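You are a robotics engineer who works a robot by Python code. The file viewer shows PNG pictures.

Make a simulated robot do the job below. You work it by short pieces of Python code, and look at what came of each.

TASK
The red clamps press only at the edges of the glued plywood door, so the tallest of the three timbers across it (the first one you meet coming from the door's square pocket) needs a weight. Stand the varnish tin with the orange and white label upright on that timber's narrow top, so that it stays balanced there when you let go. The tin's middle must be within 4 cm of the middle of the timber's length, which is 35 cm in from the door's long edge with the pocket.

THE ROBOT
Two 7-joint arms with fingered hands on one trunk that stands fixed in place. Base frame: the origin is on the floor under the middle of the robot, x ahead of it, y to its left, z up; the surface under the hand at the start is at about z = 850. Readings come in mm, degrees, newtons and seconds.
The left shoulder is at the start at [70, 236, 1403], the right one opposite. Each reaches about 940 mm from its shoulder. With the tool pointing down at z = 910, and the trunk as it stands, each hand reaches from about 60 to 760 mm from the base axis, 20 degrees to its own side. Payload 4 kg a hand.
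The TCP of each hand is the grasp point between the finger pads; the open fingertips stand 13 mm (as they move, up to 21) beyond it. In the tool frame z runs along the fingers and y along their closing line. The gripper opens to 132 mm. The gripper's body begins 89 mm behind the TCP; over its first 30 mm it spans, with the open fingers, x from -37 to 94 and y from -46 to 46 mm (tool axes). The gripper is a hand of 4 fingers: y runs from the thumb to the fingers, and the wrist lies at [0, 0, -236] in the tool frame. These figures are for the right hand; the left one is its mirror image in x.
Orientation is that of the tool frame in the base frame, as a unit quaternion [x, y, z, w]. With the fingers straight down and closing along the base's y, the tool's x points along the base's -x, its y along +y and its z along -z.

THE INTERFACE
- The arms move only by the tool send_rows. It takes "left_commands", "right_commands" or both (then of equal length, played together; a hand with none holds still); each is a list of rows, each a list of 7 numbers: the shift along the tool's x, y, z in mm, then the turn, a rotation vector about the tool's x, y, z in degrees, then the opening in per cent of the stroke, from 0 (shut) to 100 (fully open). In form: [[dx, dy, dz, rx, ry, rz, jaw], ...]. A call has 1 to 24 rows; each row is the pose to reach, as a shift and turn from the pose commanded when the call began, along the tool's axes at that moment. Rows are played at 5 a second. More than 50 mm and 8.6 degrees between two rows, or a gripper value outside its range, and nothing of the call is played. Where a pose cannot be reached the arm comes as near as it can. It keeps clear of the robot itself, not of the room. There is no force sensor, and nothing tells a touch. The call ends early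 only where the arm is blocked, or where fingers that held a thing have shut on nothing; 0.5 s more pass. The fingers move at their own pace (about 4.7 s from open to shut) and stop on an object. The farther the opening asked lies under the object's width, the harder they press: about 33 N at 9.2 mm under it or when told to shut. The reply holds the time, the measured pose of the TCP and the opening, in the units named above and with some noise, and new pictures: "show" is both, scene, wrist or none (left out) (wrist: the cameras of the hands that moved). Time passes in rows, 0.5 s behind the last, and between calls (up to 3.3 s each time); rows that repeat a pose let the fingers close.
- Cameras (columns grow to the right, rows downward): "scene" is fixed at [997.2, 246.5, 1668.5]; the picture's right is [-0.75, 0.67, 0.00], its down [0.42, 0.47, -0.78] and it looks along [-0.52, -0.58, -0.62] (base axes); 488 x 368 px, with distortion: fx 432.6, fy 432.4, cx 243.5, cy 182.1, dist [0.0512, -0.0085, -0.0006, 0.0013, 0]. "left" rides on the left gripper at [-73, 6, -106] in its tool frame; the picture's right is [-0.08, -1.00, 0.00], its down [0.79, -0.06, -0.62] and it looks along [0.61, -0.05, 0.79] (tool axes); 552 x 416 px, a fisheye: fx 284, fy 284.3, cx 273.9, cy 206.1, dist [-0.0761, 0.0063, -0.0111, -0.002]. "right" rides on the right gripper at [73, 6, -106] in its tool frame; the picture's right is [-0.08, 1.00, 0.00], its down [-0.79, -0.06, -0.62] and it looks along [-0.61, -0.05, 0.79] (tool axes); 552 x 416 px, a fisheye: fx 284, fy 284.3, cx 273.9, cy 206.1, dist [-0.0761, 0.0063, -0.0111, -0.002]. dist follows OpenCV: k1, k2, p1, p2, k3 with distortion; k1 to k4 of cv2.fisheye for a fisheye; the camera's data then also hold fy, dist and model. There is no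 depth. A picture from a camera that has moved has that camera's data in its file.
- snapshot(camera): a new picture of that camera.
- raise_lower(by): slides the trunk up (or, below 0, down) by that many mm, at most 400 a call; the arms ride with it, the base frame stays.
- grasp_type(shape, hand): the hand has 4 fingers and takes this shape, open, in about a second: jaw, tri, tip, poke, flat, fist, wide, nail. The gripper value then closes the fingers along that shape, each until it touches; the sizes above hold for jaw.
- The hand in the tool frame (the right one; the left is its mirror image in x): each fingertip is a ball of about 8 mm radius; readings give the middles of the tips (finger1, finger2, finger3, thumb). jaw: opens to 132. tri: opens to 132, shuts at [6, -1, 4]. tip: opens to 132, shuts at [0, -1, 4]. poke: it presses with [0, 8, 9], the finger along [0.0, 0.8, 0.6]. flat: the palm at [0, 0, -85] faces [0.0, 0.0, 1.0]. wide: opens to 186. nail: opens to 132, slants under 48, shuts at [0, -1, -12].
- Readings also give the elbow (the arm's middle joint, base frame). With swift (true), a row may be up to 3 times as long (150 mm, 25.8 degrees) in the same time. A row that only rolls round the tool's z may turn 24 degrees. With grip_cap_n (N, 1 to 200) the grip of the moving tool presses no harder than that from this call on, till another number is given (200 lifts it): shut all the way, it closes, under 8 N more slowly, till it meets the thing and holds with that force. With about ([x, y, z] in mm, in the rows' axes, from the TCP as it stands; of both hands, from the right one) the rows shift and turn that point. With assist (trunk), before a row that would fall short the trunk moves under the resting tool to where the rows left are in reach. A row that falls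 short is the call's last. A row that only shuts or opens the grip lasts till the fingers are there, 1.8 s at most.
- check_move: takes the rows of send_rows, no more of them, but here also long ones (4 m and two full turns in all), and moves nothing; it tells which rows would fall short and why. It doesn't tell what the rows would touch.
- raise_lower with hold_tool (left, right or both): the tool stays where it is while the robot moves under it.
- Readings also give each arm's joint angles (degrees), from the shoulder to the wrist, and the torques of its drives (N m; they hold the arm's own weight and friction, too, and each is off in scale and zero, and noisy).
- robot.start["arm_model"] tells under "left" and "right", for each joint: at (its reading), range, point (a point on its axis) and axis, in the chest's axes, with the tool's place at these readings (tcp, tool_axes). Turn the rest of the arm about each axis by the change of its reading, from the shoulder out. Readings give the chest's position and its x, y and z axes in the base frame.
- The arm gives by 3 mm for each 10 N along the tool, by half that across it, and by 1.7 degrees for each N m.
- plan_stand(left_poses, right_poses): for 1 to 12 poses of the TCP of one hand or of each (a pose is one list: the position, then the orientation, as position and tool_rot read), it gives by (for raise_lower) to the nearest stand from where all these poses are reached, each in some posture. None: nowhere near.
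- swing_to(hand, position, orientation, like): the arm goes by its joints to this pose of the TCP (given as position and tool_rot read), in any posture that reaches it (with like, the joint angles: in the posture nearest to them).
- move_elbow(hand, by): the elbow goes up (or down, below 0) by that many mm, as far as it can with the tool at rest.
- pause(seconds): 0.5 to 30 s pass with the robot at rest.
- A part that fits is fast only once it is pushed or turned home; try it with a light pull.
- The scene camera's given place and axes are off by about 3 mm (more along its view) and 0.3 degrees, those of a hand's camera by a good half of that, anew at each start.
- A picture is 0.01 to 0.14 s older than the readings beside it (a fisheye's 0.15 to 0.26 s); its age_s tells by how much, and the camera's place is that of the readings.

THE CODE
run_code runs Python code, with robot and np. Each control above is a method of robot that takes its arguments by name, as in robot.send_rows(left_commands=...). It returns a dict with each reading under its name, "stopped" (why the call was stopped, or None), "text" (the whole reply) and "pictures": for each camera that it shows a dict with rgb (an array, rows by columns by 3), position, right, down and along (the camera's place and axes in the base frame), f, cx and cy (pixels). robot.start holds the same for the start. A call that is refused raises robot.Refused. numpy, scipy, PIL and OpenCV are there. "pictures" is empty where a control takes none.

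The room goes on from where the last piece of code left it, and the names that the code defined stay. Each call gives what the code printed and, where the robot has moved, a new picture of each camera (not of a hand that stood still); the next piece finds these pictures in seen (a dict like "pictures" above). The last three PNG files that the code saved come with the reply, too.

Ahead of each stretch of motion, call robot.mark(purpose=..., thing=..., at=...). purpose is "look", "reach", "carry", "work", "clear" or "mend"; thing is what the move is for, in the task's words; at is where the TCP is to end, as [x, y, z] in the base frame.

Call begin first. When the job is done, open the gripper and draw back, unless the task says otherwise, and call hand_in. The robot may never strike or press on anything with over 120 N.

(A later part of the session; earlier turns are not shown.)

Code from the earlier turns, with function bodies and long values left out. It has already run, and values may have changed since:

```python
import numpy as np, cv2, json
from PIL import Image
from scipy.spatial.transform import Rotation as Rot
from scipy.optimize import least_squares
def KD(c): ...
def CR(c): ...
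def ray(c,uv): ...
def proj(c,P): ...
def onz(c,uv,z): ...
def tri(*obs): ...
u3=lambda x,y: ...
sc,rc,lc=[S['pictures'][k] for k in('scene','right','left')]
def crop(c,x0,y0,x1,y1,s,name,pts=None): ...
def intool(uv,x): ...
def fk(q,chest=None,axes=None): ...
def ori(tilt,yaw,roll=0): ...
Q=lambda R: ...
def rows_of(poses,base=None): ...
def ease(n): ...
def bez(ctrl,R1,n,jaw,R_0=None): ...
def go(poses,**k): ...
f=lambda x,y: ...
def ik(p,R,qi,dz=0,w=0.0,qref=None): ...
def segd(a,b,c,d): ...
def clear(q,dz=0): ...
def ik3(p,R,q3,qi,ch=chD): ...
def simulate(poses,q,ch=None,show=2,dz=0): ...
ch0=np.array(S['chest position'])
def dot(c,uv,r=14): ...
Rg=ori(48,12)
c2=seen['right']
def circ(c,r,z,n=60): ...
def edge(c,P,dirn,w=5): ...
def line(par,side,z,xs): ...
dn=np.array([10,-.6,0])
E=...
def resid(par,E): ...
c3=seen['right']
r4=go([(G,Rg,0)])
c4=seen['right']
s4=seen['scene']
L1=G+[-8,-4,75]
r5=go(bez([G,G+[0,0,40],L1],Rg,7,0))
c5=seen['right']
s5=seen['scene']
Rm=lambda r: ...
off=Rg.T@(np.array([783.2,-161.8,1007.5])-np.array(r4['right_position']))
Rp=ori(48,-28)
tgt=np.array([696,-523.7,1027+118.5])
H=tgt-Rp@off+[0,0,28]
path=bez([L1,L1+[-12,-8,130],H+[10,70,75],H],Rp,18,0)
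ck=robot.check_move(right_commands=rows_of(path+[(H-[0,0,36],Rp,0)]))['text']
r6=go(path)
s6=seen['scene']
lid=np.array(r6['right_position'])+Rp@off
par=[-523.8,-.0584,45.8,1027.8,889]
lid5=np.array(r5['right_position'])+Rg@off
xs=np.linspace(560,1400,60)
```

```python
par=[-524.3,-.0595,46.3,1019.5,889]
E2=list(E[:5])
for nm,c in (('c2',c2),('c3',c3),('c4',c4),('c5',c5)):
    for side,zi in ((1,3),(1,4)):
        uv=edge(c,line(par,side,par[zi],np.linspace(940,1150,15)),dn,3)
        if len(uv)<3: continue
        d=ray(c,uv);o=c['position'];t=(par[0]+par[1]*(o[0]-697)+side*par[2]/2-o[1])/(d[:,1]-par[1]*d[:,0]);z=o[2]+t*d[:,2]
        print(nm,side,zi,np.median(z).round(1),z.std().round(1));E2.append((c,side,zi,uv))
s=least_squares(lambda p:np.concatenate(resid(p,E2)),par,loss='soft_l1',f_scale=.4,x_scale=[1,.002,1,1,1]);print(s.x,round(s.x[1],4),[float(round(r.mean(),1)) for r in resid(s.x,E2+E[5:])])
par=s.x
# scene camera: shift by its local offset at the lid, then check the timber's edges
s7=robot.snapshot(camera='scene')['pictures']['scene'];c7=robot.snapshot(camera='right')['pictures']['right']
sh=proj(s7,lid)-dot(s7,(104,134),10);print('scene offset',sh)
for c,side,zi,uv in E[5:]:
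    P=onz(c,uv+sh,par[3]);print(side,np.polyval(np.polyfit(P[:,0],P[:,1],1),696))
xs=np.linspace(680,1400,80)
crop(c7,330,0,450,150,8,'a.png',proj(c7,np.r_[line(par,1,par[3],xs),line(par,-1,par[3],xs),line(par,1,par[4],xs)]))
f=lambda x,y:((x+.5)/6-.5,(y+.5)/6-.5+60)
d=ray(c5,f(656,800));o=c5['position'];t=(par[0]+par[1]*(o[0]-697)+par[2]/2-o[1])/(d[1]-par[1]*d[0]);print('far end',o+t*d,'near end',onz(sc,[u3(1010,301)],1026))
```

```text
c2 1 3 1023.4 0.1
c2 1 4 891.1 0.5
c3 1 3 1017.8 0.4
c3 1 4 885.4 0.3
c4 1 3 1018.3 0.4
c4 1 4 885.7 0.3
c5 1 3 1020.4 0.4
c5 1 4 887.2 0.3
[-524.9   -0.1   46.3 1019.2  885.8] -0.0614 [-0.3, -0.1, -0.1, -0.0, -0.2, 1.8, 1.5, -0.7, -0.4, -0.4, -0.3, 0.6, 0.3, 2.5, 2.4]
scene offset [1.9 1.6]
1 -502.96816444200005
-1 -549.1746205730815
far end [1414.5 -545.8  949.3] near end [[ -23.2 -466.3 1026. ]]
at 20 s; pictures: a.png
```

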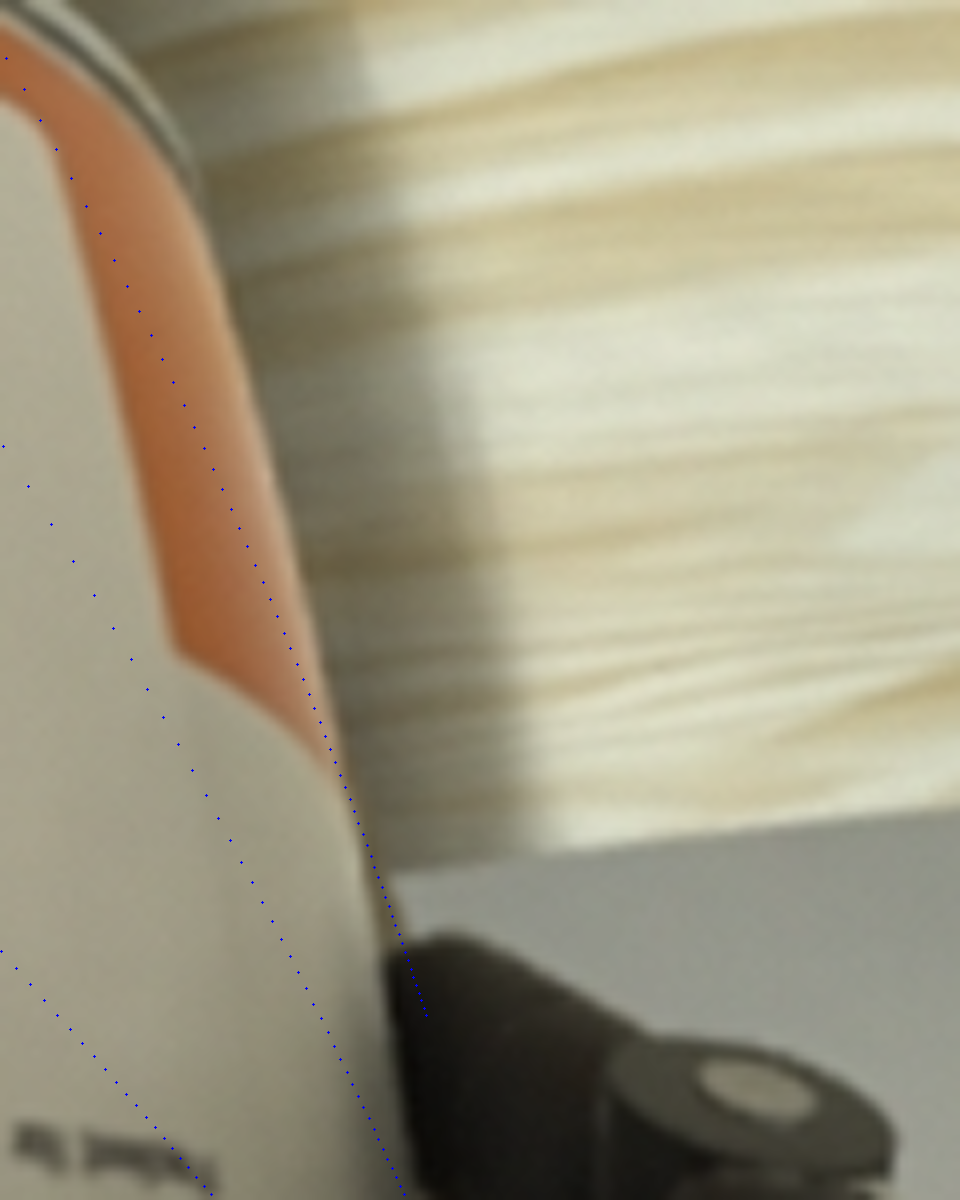

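```python
Pz=np.array([696,-525.0,0])-Rp@off; Pz[2]=1103.5
robot.mark(purpose='carry',thing='varnish tin with the orange and white label',at=Pz.tolist())
path=[(H+(Pz-H)*s,Rp,0) for s in (.12,.33,.55,.72,.84,.92,.97,1)]
r7=go(path)
c8=robot.snapshot(camera='right')['pictures']['right']
def slip(a,b):
    o=[]
    for (x0,y0,x1,y1) in ((190,5,290,70),(190,135,350,225)):
        A=cv2.cvtColor(a['rgb'][y0:y1,x0:x1],cv2.COLOR_RGB2GRAY).astype(np.float32);B=cv2.cvtColor(b['rgb'][y0:y1,x0:x1],cv2.COLOR_RGB2GRAY).astype(np.float32)
        _,M=cv2.findTransformECC(A,B,np.eye(2,3,dtype=np.float32),cv2.MOTION_TRANSLATION);o.append([round(float(v),2) for v in M[:,2]])
    return o
print(slip(c4,c5),slip(c4,c7),slip(c4,c8))
```

```text
stopped None cmd [ 695.4 -521.2 1103.5]
t: 21.7
right_position: [693.9, -520.7, 1106.5]
right_tool_rot: [0.22, 0.886, -0.099, 0.396]
right_gripper_width: 93.5
right_shape: jaw
right_fingertips: [[22.8, 54.4, 4.8], [-0.2, 58.0, 4.8], [-24.0, 55.7, 5.3], [0.4, -58.9, 4.3]]
right_joint angles: [95.6, 62.7, -120.7, 89.5, -32.2, -35.3, 44.9]
right_joint torques: [15.5, -1.3, 10.17, -2.12, 0.91, -0.93, 0.08]
right_elbow: [252.1, -530.5, 1453.6]
right joints allow a turn about the tool's z of: [140.0, -230.0]
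trunk travel left (down, up): [-932.0, 8.0]
chest position: [5.8, -3.1, 1452.1]
chest axes: [[1.0, 0.0001, -0.0041], [-0.0001, 1.0, 0.0019], [0.0041, -0.0019, 1.0]]
[[0.17, -0.35], [-0.11, -1.6]] [[-0.02, -0.32], [-0.32, -1.66]] [[-0.35, -0.09], [-0.2, -0.18]]
at 22 s; pictures: scene, right
```

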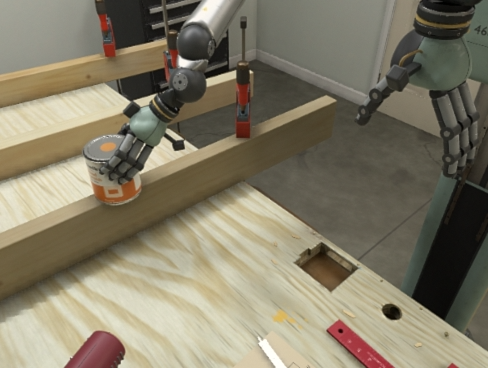

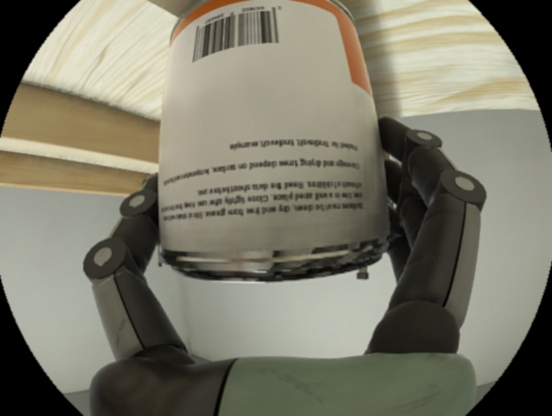

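```python
s8=seen['scene']
robot.mark(purpose='clear',thing='varnish tin with the orange and white label',at=Pz.tolist())
r8=go([(Pz,Rp,100)])
```

```text
stopped None cmd [ 695.4 -521.2 1103.5]
t: 23.3
right_position: [695.9, -519.8, 1103.7]
right_tool_rot: [0.22, 0.886, -0.099, 0.396]
right_gripper_width: 131.3
right_shape: jaw
right_fingertips: [[23.0, 74.5, 4.6], [0.1, 74.4, 5.1], [-23.5, 73.9, 4.4], [0.0, -76.3, 3.6]]
right_joint angles: [95.2, 62.6, -120.8, 89.2, -31.7, -35.2, 44.8]
right_joint torques: [14.74, -0.6, 8.94, -1.58, 0.62, -0.62, 0.06]
right_elbow: [253.0, -531.4, 1452.8]
right joints allow a turn about the tool's z of: [140.0, -230.0]
trunk travel left (down, up): [-932.0, 8.0]
chest position: [5.1, -2.8, 1451.7]
chest axes: [[1.0, 0.0, -0.0037], [0.0, 1.0, 0.0017], [0.0037, -0.0017, 1.0]]
at 23 s; pictures: scene, right
```

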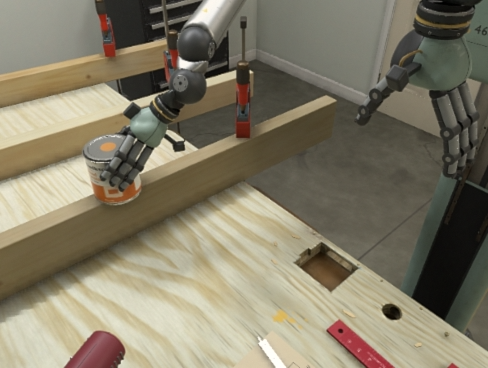

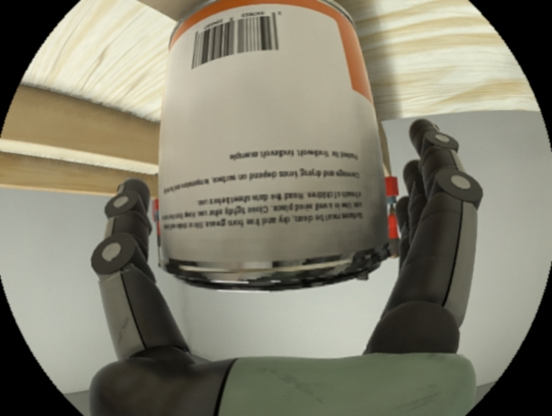

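```python
s9=seen['scene']
B=Pz-160*Rp[:,2]+[0,0,55]
path=bez([Pz,Pz-100*Rp[:,2],B],Rp,10,100)
ck=robot.check_move(right_commands=rows_of(path))['text'];print(ck)
qe=simulate(path,r8['right_joint angles'],ch0+[0,0,50],show=2,dz=50)
if ck.startswith('every') and min(clear(qe,50).values())>50:
    robot.mark(purpose='clear',thing='varnish tin with the orange and white label',at=B.tolist())
    r9=go(path)
```

```text
every row is in reach
right fingertips at the last pose, as now bent (base frame): [[615.0, -394.0, 1245.0], [628.0, -402.0, 1262.0], [642.0, -409.0, 1279.0], [557.0, -533.0, 1264.0]]
1 [ 683. -515. 1117.] [  96.   64. -120.   92.  -34.  -36.   46.] [ 248. -535. 1457.] {'handle': 99, 'bar': 98, 'lhand': 355, 'lthumb': 313}
3 [ 653. -499. 1153.] [ 101.   69. -118.  101.  -43.  -39.   49.] [ 223. -549. 1468.] {'handle': 118, 'bar': 104, 'lhand': 332, 'lthumb': 296}
5 [ 621. -482. 1203.] [ 107.   73. -115.  111.  -56.  -41.   57.] [ 199. -558. 1479.] {'handle': 145, 'bar': 120, 'lhand': 311, 'lthumb': 288}
7 [ 598. -470. 1248.] [ 113.   74. -112.  117.  -68.  -39.   64.] [ 189. -561. 1490.] {'handle': 147, 'bar': 134, 'lhand': 300, 'lthumb': 293}
9 [ 590. -465. 1266.] [ 115.   74. -111.  119.  -72.  -38.   66.] [ 186. -562. 1495.] {'handle': 147, 'bar': 139, 'lhand': 297, 'lthumb': 297}
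stopped None cmd [ 590.4 -465.4 1265.6]
t: 25.8
right_position: [590.6, -465.5, 1265.9]
right_tool_rot: [0.219, 0.886, -0.097, 0.397]
right_gripper_width: 131.7
right_shape: jaw
right_fingertips: [[23.0, 74.5, 4.6], [0.1, 74.4, 5.1], [-23.5, 73.9, 4.4], [0.0, -76.3, 3.6]]
right_joint angles: [116.4, 74.6, -111.7, 119.9, -72.8, -37.9, 67.2]
right_joint torques: [10.01, -5.8, 9.27, -1.71, 0.26, -0.85, 0.08]
right_elbow: [182.1, -563.4, 1496.6]
right joints allow a turn about the tool's z of: [100.0, -240.0]
trunk travel left (down, up): [-932.0, 8.0]
chest position: [5.9, -3.0, 1453.5]
chest axes: [[1.0, 0.0, -0.0033], [0.0, 1.0, 0.0016], [0.0033, -0.0016, 1.0]]
at 26 s; pictures: scene, right
```

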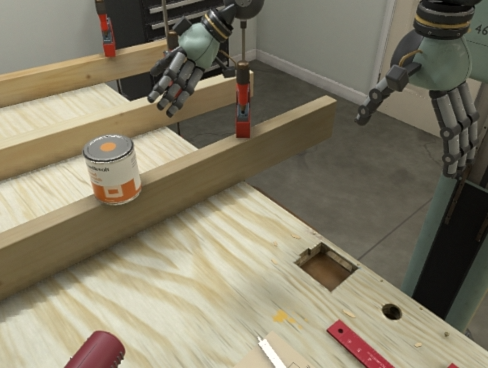

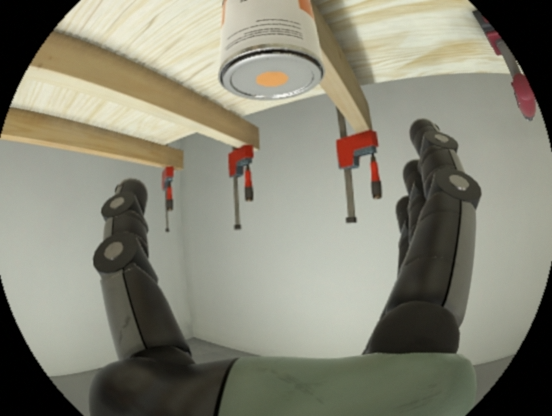

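```python
sA=robot.snapshot(camera='scene')['pictures']['scene'];cA=robot.snapshot(camera='right')['pictures']['right']
print([dot(s,(108,147),10) for s in (s8,s9,seen['scene'],sA)])
P,e=tri((sA,dot(sA,(108,147),10)+sh),(cA,dot(cA,(271,79),22)));print('lid',P,e,'from door edge',P[0]-346,'off timber centre line',P[1]-(par[0]+par[1]*(P[0]-697)))
Image.fromarray(np.hstack([sc['rgb'],sA['rgb']])).resize((1952,736),Image.BICUBIC).save('a.png')
```

```text
[array([107.5, 146.4]), array([107.5, 146.4]), array([107.5, 146.4]), array([107.5, 146.4])]
lid [ 696.3 -523.8 1141.5] [[0.3, 0.3], [-0.3, 0.7]] from door edge 350.32338524746365 off timber centre line 1.0456261788905294
at 26 s; pictures: a.png
```

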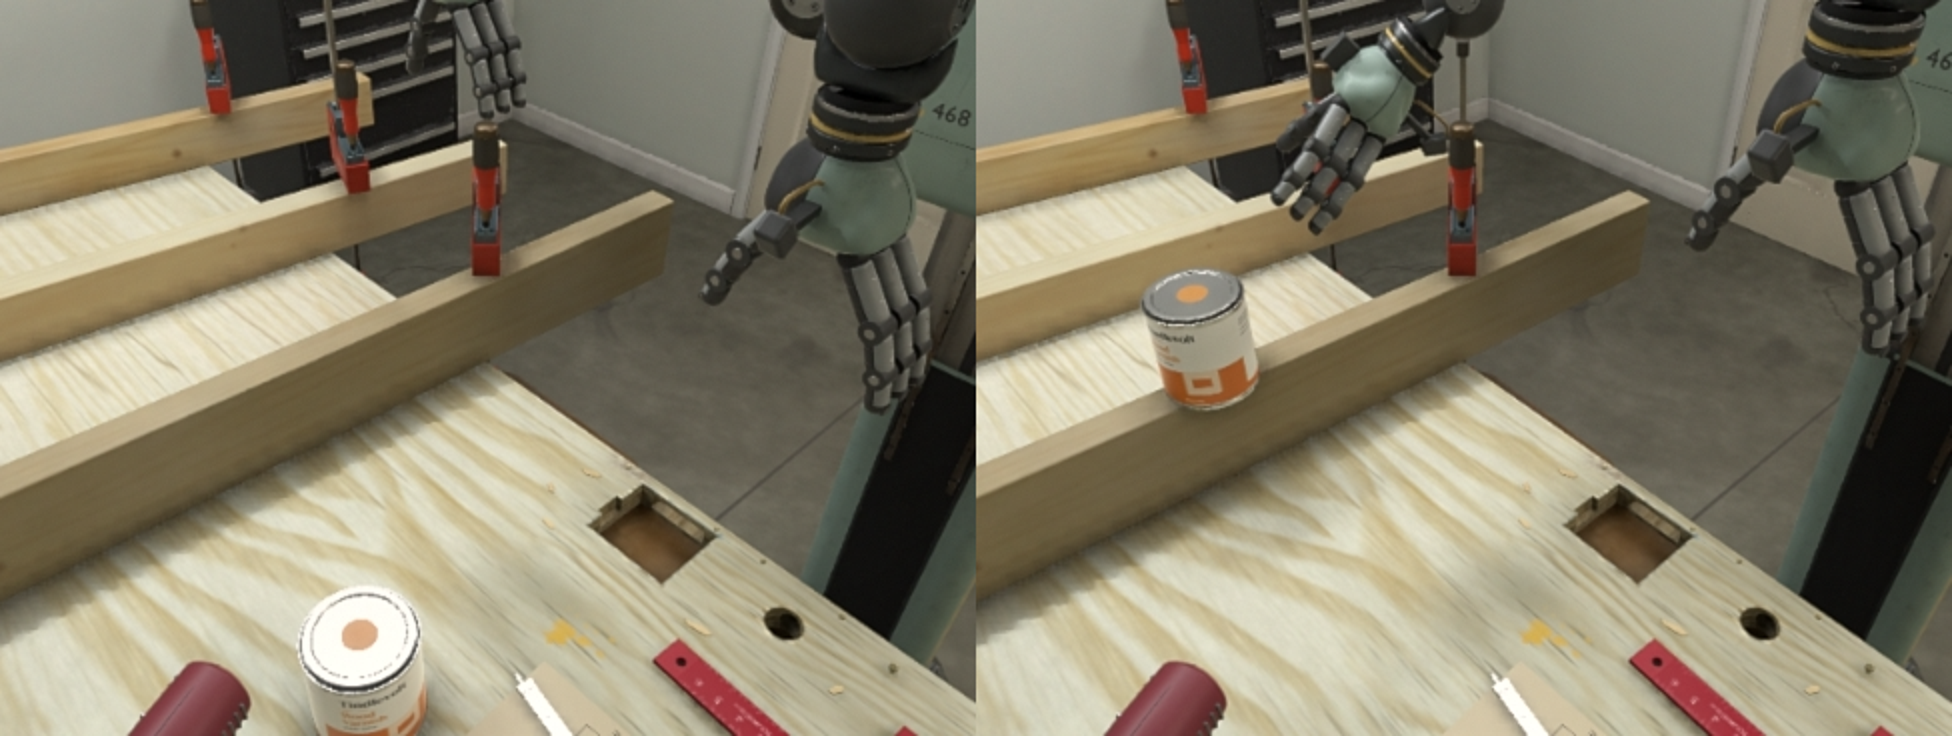

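Request:
hand_in()

```text
Handed in.
```

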